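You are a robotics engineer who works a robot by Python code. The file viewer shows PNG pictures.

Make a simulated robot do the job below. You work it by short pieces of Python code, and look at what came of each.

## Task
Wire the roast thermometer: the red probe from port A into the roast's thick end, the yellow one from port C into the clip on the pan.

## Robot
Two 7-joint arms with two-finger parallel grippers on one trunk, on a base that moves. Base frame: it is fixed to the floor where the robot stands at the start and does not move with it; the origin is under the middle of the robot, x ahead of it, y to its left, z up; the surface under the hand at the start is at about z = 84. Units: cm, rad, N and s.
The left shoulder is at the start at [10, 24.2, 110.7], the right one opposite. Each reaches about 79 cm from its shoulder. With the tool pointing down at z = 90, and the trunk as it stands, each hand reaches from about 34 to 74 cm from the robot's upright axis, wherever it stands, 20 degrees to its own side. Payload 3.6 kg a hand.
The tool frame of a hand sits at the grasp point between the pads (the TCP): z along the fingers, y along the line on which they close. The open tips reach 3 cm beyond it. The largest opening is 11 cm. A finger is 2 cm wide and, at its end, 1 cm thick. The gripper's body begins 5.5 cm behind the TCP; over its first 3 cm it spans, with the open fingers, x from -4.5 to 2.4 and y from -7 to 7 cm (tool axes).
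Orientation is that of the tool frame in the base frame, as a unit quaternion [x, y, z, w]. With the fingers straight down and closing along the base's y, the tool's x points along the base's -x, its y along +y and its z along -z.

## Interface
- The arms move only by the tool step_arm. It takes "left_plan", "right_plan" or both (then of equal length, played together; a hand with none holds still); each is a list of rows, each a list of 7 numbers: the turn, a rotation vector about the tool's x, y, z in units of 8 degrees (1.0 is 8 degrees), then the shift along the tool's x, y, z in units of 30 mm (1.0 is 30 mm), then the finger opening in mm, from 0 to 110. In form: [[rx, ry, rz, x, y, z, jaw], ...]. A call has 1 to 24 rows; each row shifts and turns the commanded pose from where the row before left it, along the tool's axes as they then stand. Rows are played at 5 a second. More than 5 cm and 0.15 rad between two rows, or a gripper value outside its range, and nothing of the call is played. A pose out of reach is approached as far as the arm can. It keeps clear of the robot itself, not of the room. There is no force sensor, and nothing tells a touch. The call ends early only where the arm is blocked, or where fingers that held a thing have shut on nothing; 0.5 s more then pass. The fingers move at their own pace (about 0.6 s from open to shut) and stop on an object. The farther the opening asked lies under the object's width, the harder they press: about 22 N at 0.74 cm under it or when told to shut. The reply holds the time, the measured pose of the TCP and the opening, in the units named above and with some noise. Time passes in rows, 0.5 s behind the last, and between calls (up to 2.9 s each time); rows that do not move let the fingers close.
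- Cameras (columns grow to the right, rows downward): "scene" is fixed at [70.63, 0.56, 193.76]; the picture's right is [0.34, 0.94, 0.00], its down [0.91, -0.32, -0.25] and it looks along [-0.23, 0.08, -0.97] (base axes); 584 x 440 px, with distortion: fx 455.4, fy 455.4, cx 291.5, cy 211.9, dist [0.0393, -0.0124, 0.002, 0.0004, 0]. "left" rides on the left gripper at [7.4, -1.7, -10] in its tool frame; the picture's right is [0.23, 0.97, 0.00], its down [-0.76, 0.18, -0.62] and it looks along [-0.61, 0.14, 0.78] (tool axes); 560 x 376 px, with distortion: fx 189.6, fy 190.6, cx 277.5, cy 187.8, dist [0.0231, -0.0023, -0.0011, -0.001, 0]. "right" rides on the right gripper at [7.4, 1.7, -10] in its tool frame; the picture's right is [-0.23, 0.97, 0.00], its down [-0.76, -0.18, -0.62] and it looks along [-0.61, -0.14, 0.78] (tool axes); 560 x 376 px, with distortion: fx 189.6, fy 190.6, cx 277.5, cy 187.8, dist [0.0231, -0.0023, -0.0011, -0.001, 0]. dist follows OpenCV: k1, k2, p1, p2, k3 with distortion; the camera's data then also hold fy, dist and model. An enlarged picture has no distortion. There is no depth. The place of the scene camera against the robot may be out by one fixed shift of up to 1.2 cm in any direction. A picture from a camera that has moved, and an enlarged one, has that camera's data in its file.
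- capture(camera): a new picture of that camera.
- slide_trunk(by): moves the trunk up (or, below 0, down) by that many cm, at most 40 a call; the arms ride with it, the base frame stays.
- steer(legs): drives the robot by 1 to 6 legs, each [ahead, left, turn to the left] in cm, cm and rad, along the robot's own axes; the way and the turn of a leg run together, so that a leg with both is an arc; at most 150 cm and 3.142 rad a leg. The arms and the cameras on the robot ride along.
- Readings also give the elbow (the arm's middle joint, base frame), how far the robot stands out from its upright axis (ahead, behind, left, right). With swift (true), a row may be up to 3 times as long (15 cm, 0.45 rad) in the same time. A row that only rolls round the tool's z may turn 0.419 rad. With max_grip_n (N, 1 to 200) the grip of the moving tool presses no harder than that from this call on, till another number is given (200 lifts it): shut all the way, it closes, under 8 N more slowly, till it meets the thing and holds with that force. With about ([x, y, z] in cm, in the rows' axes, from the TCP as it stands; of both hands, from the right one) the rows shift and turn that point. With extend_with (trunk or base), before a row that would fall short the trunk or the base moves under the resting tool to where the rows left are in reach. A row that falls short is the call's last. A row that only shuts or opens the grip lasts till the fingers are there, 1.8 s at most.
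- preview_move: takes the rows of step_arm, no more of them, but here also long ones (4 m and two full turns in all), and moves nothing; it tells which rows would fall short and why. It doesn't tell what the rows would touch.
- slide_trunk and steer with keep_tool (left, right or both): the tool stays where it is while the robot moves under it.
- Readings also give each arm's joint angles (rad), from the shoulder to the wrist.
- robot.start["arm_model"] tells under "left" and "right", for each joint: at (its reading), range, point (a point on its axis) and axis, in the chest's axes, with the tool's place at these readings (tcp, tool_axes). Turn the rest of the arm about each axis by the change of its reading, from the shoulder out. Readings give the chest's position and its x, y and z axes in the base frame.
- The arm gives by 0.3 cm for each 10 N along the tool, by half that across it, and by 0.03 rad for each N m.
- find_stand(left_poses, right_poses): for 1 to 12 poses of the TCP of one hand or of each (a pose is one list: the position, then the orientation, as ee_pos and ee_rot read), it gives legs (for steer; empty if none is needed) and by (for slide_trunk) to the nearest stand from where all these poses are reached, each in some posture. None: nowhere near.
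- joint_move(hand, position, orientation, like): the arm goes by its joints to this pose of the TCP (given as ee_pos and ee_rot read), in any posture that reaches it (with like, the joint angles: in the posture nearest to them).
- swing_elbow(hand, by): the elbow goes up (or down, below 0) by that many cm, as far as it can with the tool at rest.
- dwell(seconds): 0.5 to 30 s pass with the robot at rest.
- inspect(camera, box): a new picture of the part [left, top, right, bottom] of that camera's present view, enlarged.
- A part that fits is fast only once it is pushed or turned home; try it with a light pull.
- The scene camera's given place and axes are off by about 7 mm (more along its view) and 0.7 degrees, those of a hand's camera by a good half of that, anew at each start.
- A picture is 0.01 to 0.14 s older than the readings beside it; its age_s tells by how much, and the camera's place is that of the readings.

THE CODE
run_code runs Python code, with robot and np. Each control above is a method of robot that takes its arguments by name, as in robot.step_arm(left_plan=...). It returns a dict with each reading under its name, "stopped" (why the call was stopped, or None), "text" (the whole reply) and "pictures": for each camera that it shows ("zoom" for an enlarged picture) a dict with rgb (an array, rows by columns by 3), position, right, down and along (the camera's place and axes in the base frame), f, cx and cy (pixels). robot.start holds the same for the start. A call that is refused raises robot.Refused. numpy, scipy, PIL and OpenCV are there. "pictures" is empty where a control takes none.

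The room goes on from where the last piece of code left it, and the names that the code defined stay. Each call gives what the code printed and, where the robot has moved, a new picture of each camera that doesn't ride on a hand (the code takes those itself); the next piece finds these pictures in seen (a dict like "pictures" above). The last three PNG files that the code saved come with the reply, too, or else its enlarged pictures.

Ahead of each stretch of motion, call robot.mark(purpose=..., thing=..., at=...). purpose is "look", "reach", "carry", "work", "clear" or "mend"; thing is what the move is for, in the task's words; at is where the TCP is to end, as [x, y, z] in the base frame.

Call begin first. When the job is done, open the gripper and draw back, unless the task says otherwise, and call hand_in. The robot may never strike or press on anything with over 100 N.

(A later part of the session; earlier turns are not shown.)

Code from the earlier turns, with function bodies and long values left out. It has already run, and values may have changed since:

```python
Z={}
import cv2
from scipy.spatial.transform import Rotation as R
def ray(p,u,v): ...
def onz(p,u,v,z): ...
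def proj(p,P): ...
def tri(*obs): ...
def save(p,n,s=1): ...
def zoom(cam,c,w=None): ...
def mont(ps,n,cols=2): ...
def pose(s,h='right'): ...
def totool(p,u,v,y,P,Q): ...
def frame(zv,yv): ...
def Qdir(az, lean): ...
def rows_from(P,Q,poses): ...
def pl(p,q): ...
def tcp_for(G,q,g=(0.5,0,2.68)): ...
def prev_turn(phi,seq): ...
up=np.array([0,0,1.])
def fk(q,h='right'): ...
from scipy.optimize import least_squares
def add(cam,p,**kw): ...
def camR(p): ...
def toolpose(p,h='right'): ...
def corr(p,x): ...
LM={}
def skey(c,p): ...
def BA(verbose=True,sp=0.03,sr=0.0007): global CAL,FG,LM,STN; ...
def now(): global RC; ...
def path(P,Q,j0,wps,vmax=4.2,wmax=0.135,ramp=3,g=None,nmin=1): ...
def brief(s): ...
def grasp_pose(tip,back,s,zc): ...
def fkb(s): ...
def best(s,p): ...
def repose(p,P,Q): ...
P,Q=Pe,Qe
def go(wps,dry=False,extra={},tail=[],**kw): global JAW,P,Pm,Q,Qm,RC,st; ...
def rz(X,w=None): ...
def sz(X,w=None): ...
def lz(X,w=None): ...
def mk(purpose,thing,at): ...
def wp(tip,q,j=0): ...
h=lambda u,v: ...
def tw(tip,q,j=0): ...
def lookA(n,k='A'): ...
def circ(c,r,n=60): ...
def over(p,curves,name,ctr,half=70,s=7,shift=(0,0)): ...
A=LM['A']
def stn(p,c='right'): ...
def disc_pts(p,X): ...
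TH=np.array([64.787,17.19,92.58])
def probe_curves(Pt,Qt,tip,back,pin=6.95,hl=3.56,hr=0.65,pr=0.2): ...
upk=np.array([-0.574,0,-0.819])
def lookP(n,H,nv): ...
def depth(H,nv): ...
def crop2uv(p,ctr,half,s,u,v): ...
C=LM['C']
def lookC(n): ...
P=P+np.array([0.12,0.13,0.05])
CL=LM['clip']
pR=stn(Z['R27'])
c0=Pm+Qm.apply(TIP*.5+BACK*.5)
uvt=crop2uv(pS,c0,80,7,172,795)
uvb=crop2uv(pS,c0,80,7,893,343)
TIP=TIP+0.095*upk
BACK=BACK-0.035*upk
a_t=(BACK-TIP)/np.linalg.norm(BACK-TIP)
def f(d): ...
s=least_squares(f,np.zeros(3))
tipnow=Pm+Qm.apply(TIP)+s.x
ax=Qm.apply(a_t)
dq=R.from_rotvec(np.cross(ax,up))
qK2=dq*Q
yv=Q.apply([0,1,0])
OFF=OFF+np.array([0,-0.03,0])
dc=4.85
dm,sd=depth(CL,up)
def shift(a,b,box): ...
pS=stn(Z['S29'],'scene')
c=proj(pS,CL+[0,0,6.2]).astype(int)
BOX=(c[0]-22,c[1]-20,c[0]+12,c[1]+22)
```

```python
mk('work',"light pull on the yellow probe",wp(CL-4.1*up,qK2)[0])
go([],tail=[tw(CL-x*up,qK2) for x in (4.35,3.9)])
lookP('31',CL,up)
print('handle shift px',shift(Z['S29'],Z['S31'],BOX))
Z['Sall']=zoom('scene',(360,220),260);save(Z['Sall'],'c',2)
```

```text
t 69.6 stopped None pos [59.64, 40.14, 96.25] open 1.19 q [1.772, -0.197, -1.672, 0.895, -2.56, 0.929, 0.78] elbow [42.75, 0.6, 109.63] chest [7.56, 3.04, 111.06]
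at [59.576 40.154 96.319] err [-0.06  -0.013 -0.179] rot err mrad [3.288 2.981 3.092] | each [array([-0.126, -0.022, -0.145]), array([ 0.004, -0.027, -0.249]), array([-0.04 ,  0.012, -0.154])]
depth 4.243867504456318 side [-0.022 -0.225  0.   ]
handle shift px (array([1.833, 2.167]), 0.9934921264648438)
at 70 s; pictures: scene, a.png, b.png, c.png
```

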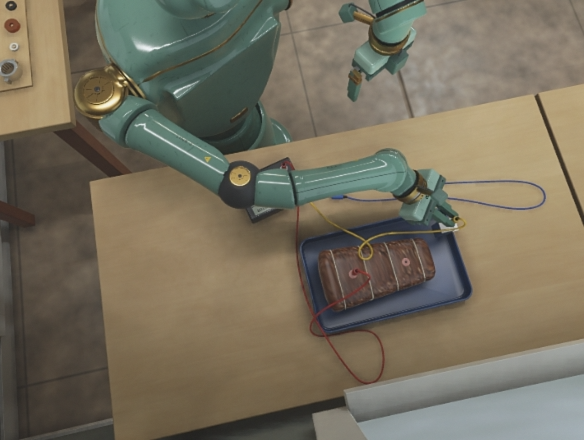

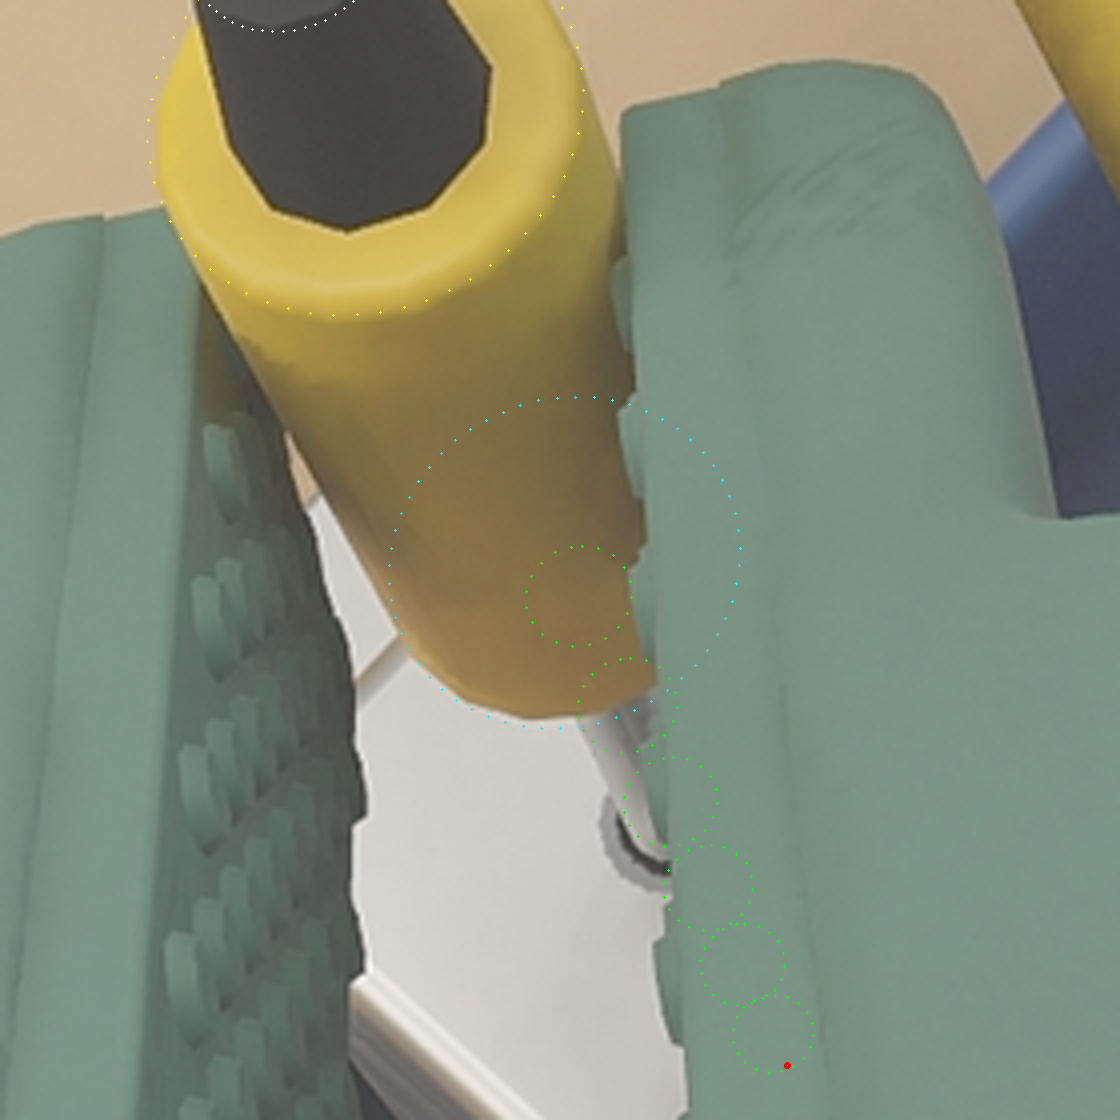

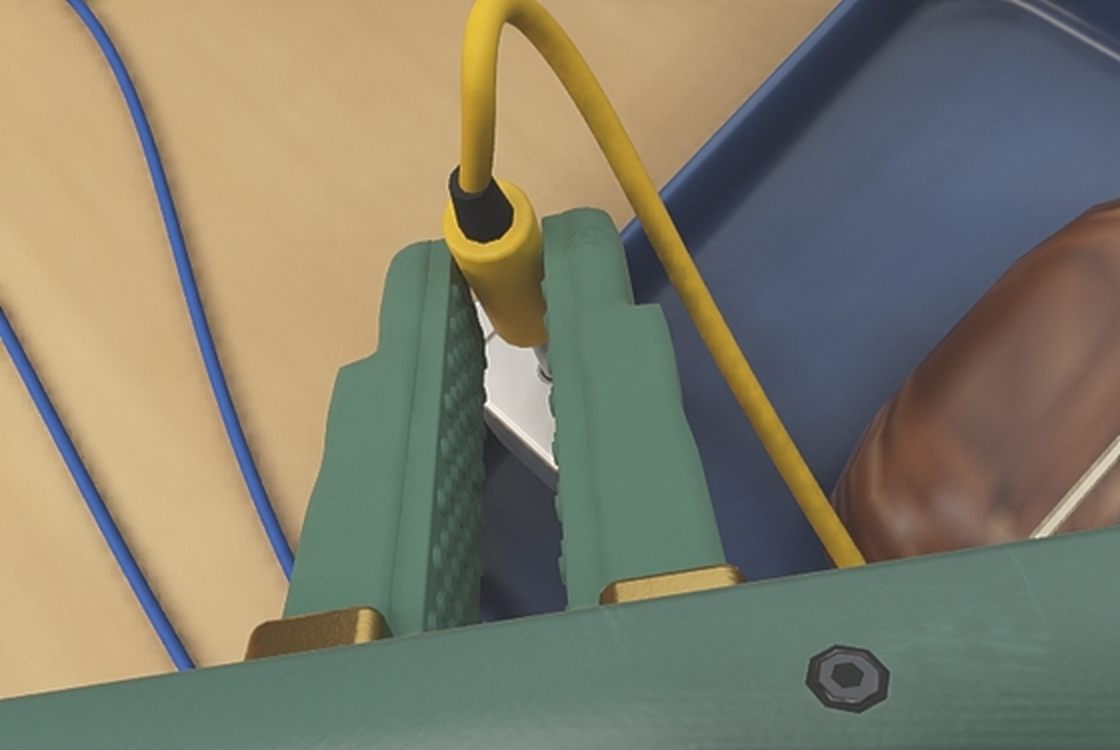

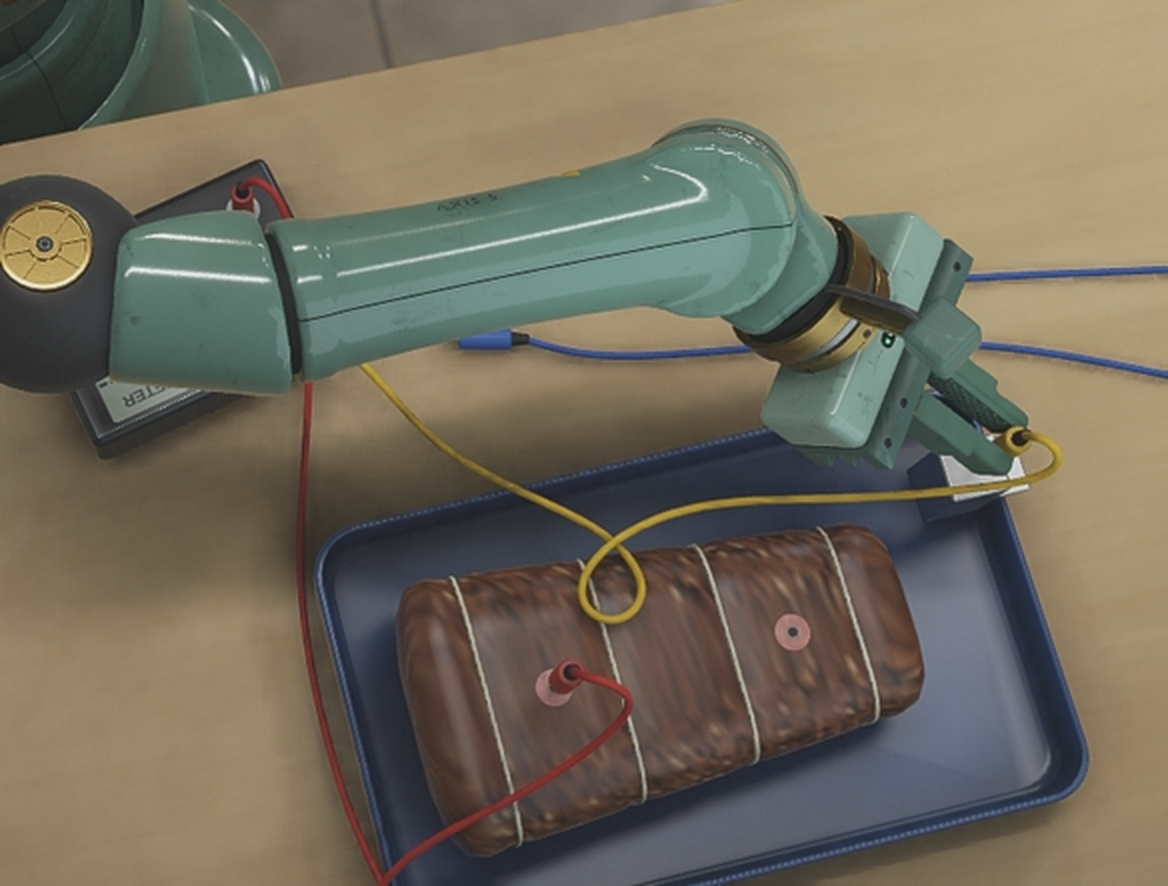

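```python
p0=P-np.array([0,0,0.12]);pb=p0+Q.apply([0,0,-3.6])+[0,0,1.2]
W=[(pb,Q,30),(np.array([52.5,27,109.]),Qdir(54,50),70),(np.array([54,-8,112.]),Qdir(62,35),110)]
if go(W,dry=True):
    mk('clear',"yellow probe",W[-1][0])
    go([],tail=[(p0,Q,20),(p0,Q,27)]+path(p0,Q,27,W))
    Z['F1']=sz(LM['B']+[3,0,0]);Z['F2']=sz(TH+[0,0,3]);Z['F3']=sz(CL+[0,0,3]);Z['F4']=rz(C+[0,0,1]);Z['F5']=rz(TH+[0,0,3]);Z['F6']=lz(A+[0,0,1])
    mont([Z['F1'],Z['F2'],Z['F4'],Z['F6']],'a')
    over(stn(Z['F3'],'scene'),[(circ(CL,0.3),(255,0,255)),(circ(CL+[0,0,2.78],0.65),(0,255,255)),(circ(CL+[0,0,6.34],0.65),(255,0,0))],'b',CL+[0,0,3],half=80,s=6)
    save(RC,'c',2)
```

```text
16 rows; every row is in reach
t 73.5 stopped None pos [53.95, -8.08, 112.18] open 10.78 q [2.286, 1.288, -1.518, 2.101, -1.754, 1.595, -0.295] elbow [38.32, -42.13, 116.05] chest [7.55, 3.09, 111.01]
at [ 53.919  -8.085 112.132] err [-0.081 -0.085  0.132] rot err mrad [ 2.845 -1.427  0.879] | each [array([-0.151,  0.005,  0.093]), array([-0.05, -0.08,  0.18]), array([-0.021, -0.207,  0.135])]
at 73 s; pictures: scene, a.png, b.png, c.png
```

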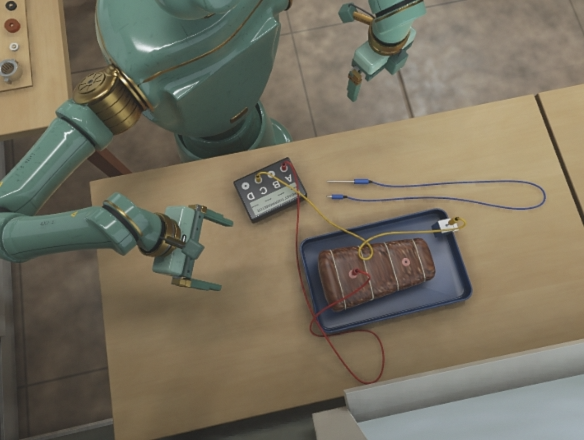

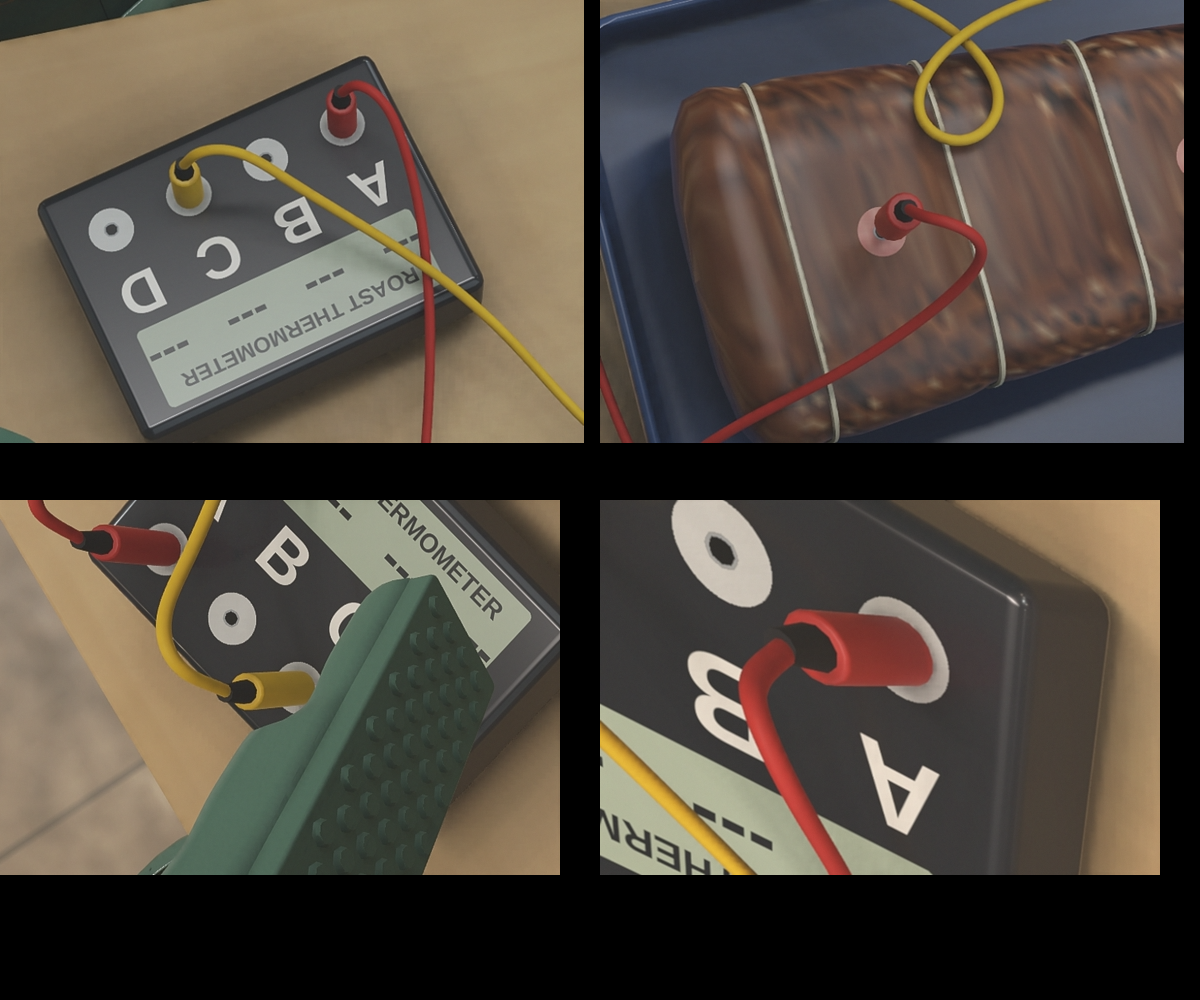

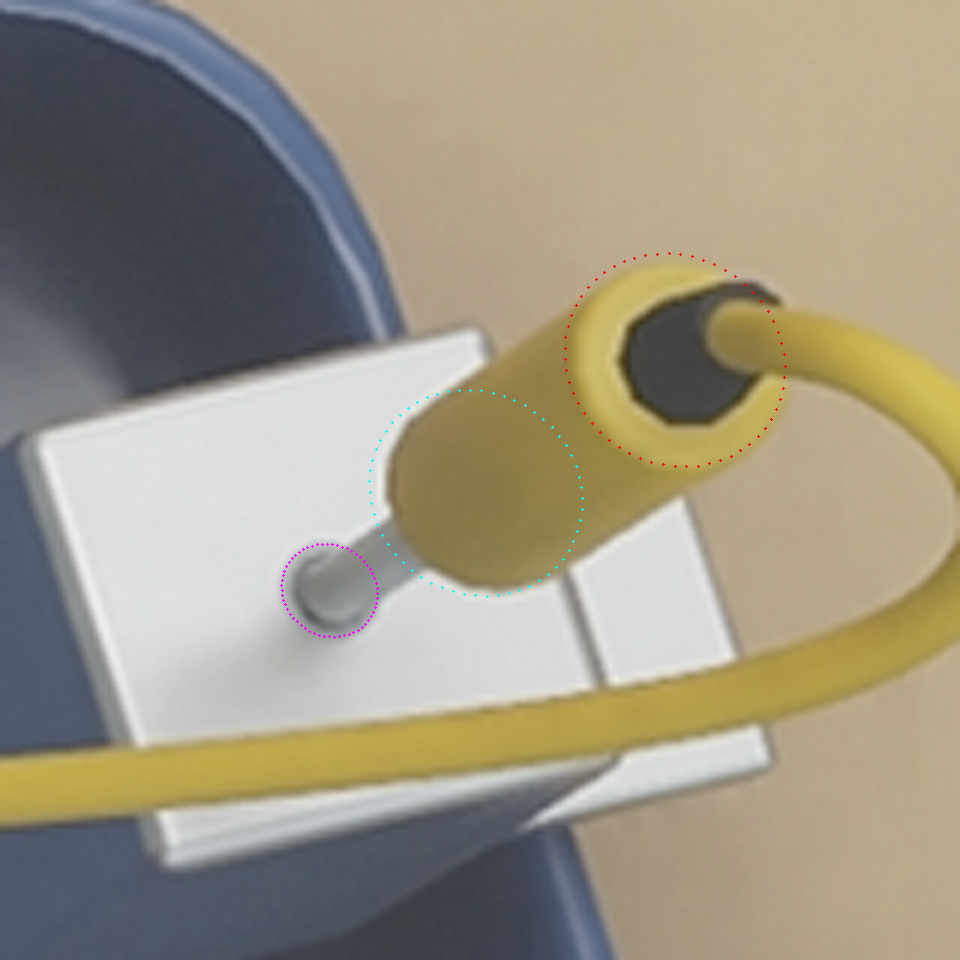

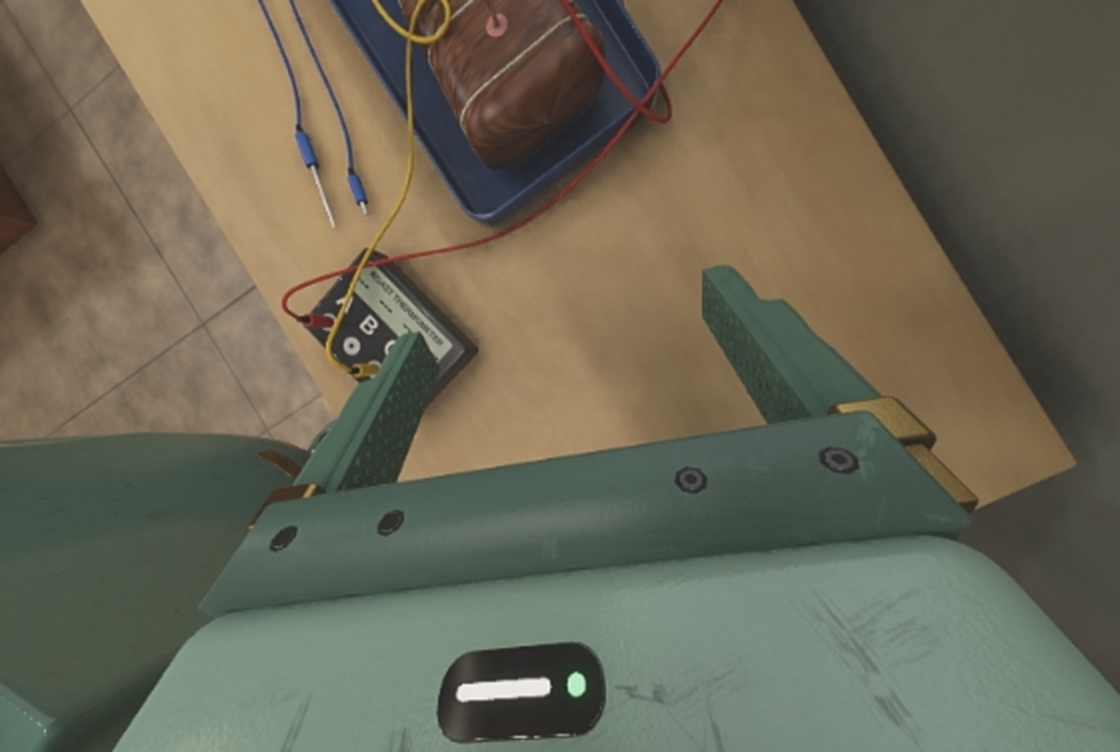

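```python
def chk(n,a,b,X,w=(-16,0,16,18)):
    c=proj(stn(a,'scene'),X).astype(int);print(n,shift(a,b,(c[0]+w[0],c[1]+w[1],c[0]+w[2],c[1]+w[3])))
chk('red plug',Z['S25'],Z['F1'],A+[0,0,2.8]);chk('yellow plug',Z['S25'],Z['F1'],C+[0,0,2.8])
chk('red probe',Z['S18'],Z['F2'],TH+[0,0,6.3],(-18,-18,10,18))
Z['Fb']=zoom('scene',(350,190));chk('blue plug',Z['sblue'],Z['Fb'],LM['bptip'],(0,-20,120,20))
cv=sum([[(circ(X,0.91),(0,255,0)),(circ(X,0.6),(0,255,255)),(circ(X+[0,0,2.8],0.6),(255,0,255))] for X in (A,C)],[])
over(stn(Z['F1'],'scene'),cv,'b',LM['B'],half=120,s=4)
```

```text
red plug (array([-0.167,  0.167]), 0.9951978325843811)
yellow plug (array([-0.167,  0.167]), 0.9973546862602234)
red probe (array([-0.333, -1.333]), 0.9952236413955688)
blue plug (array([0., 0.]), 0.9991373419761658)
at 73 s; pictures: b.png
```

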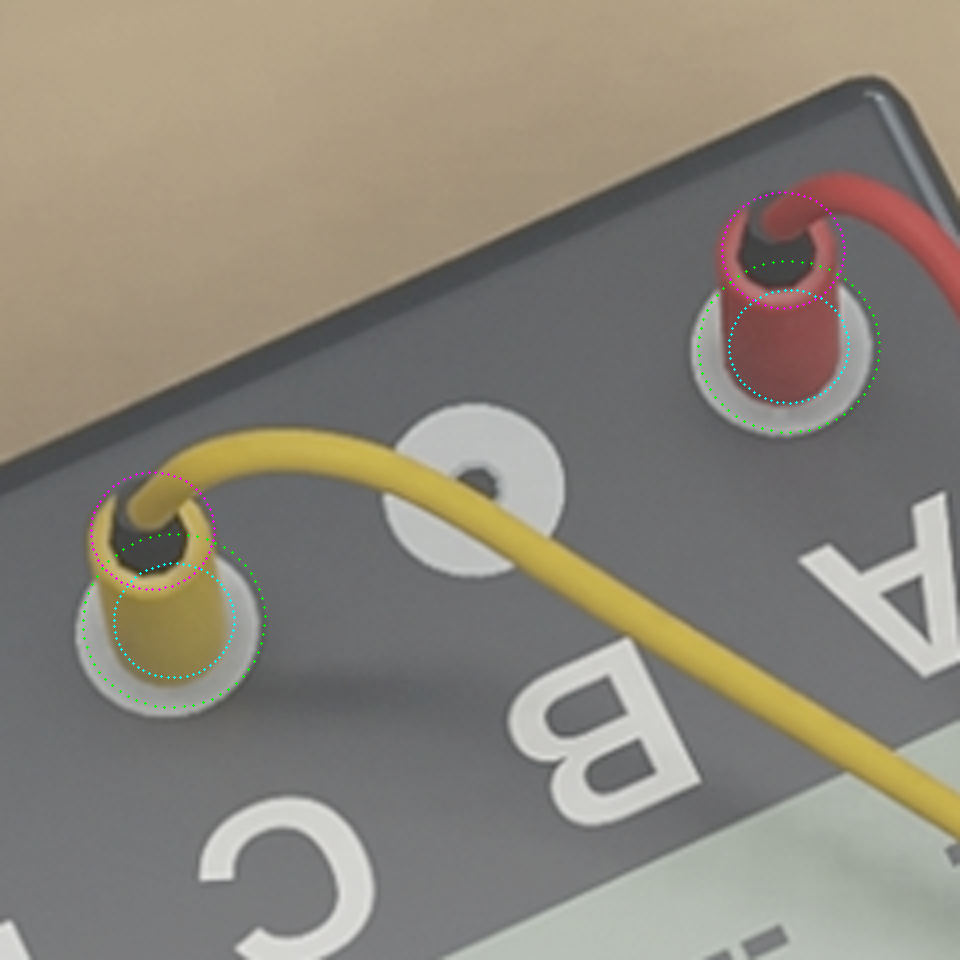

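Request:
hand_in()

```text
Handed in.
```

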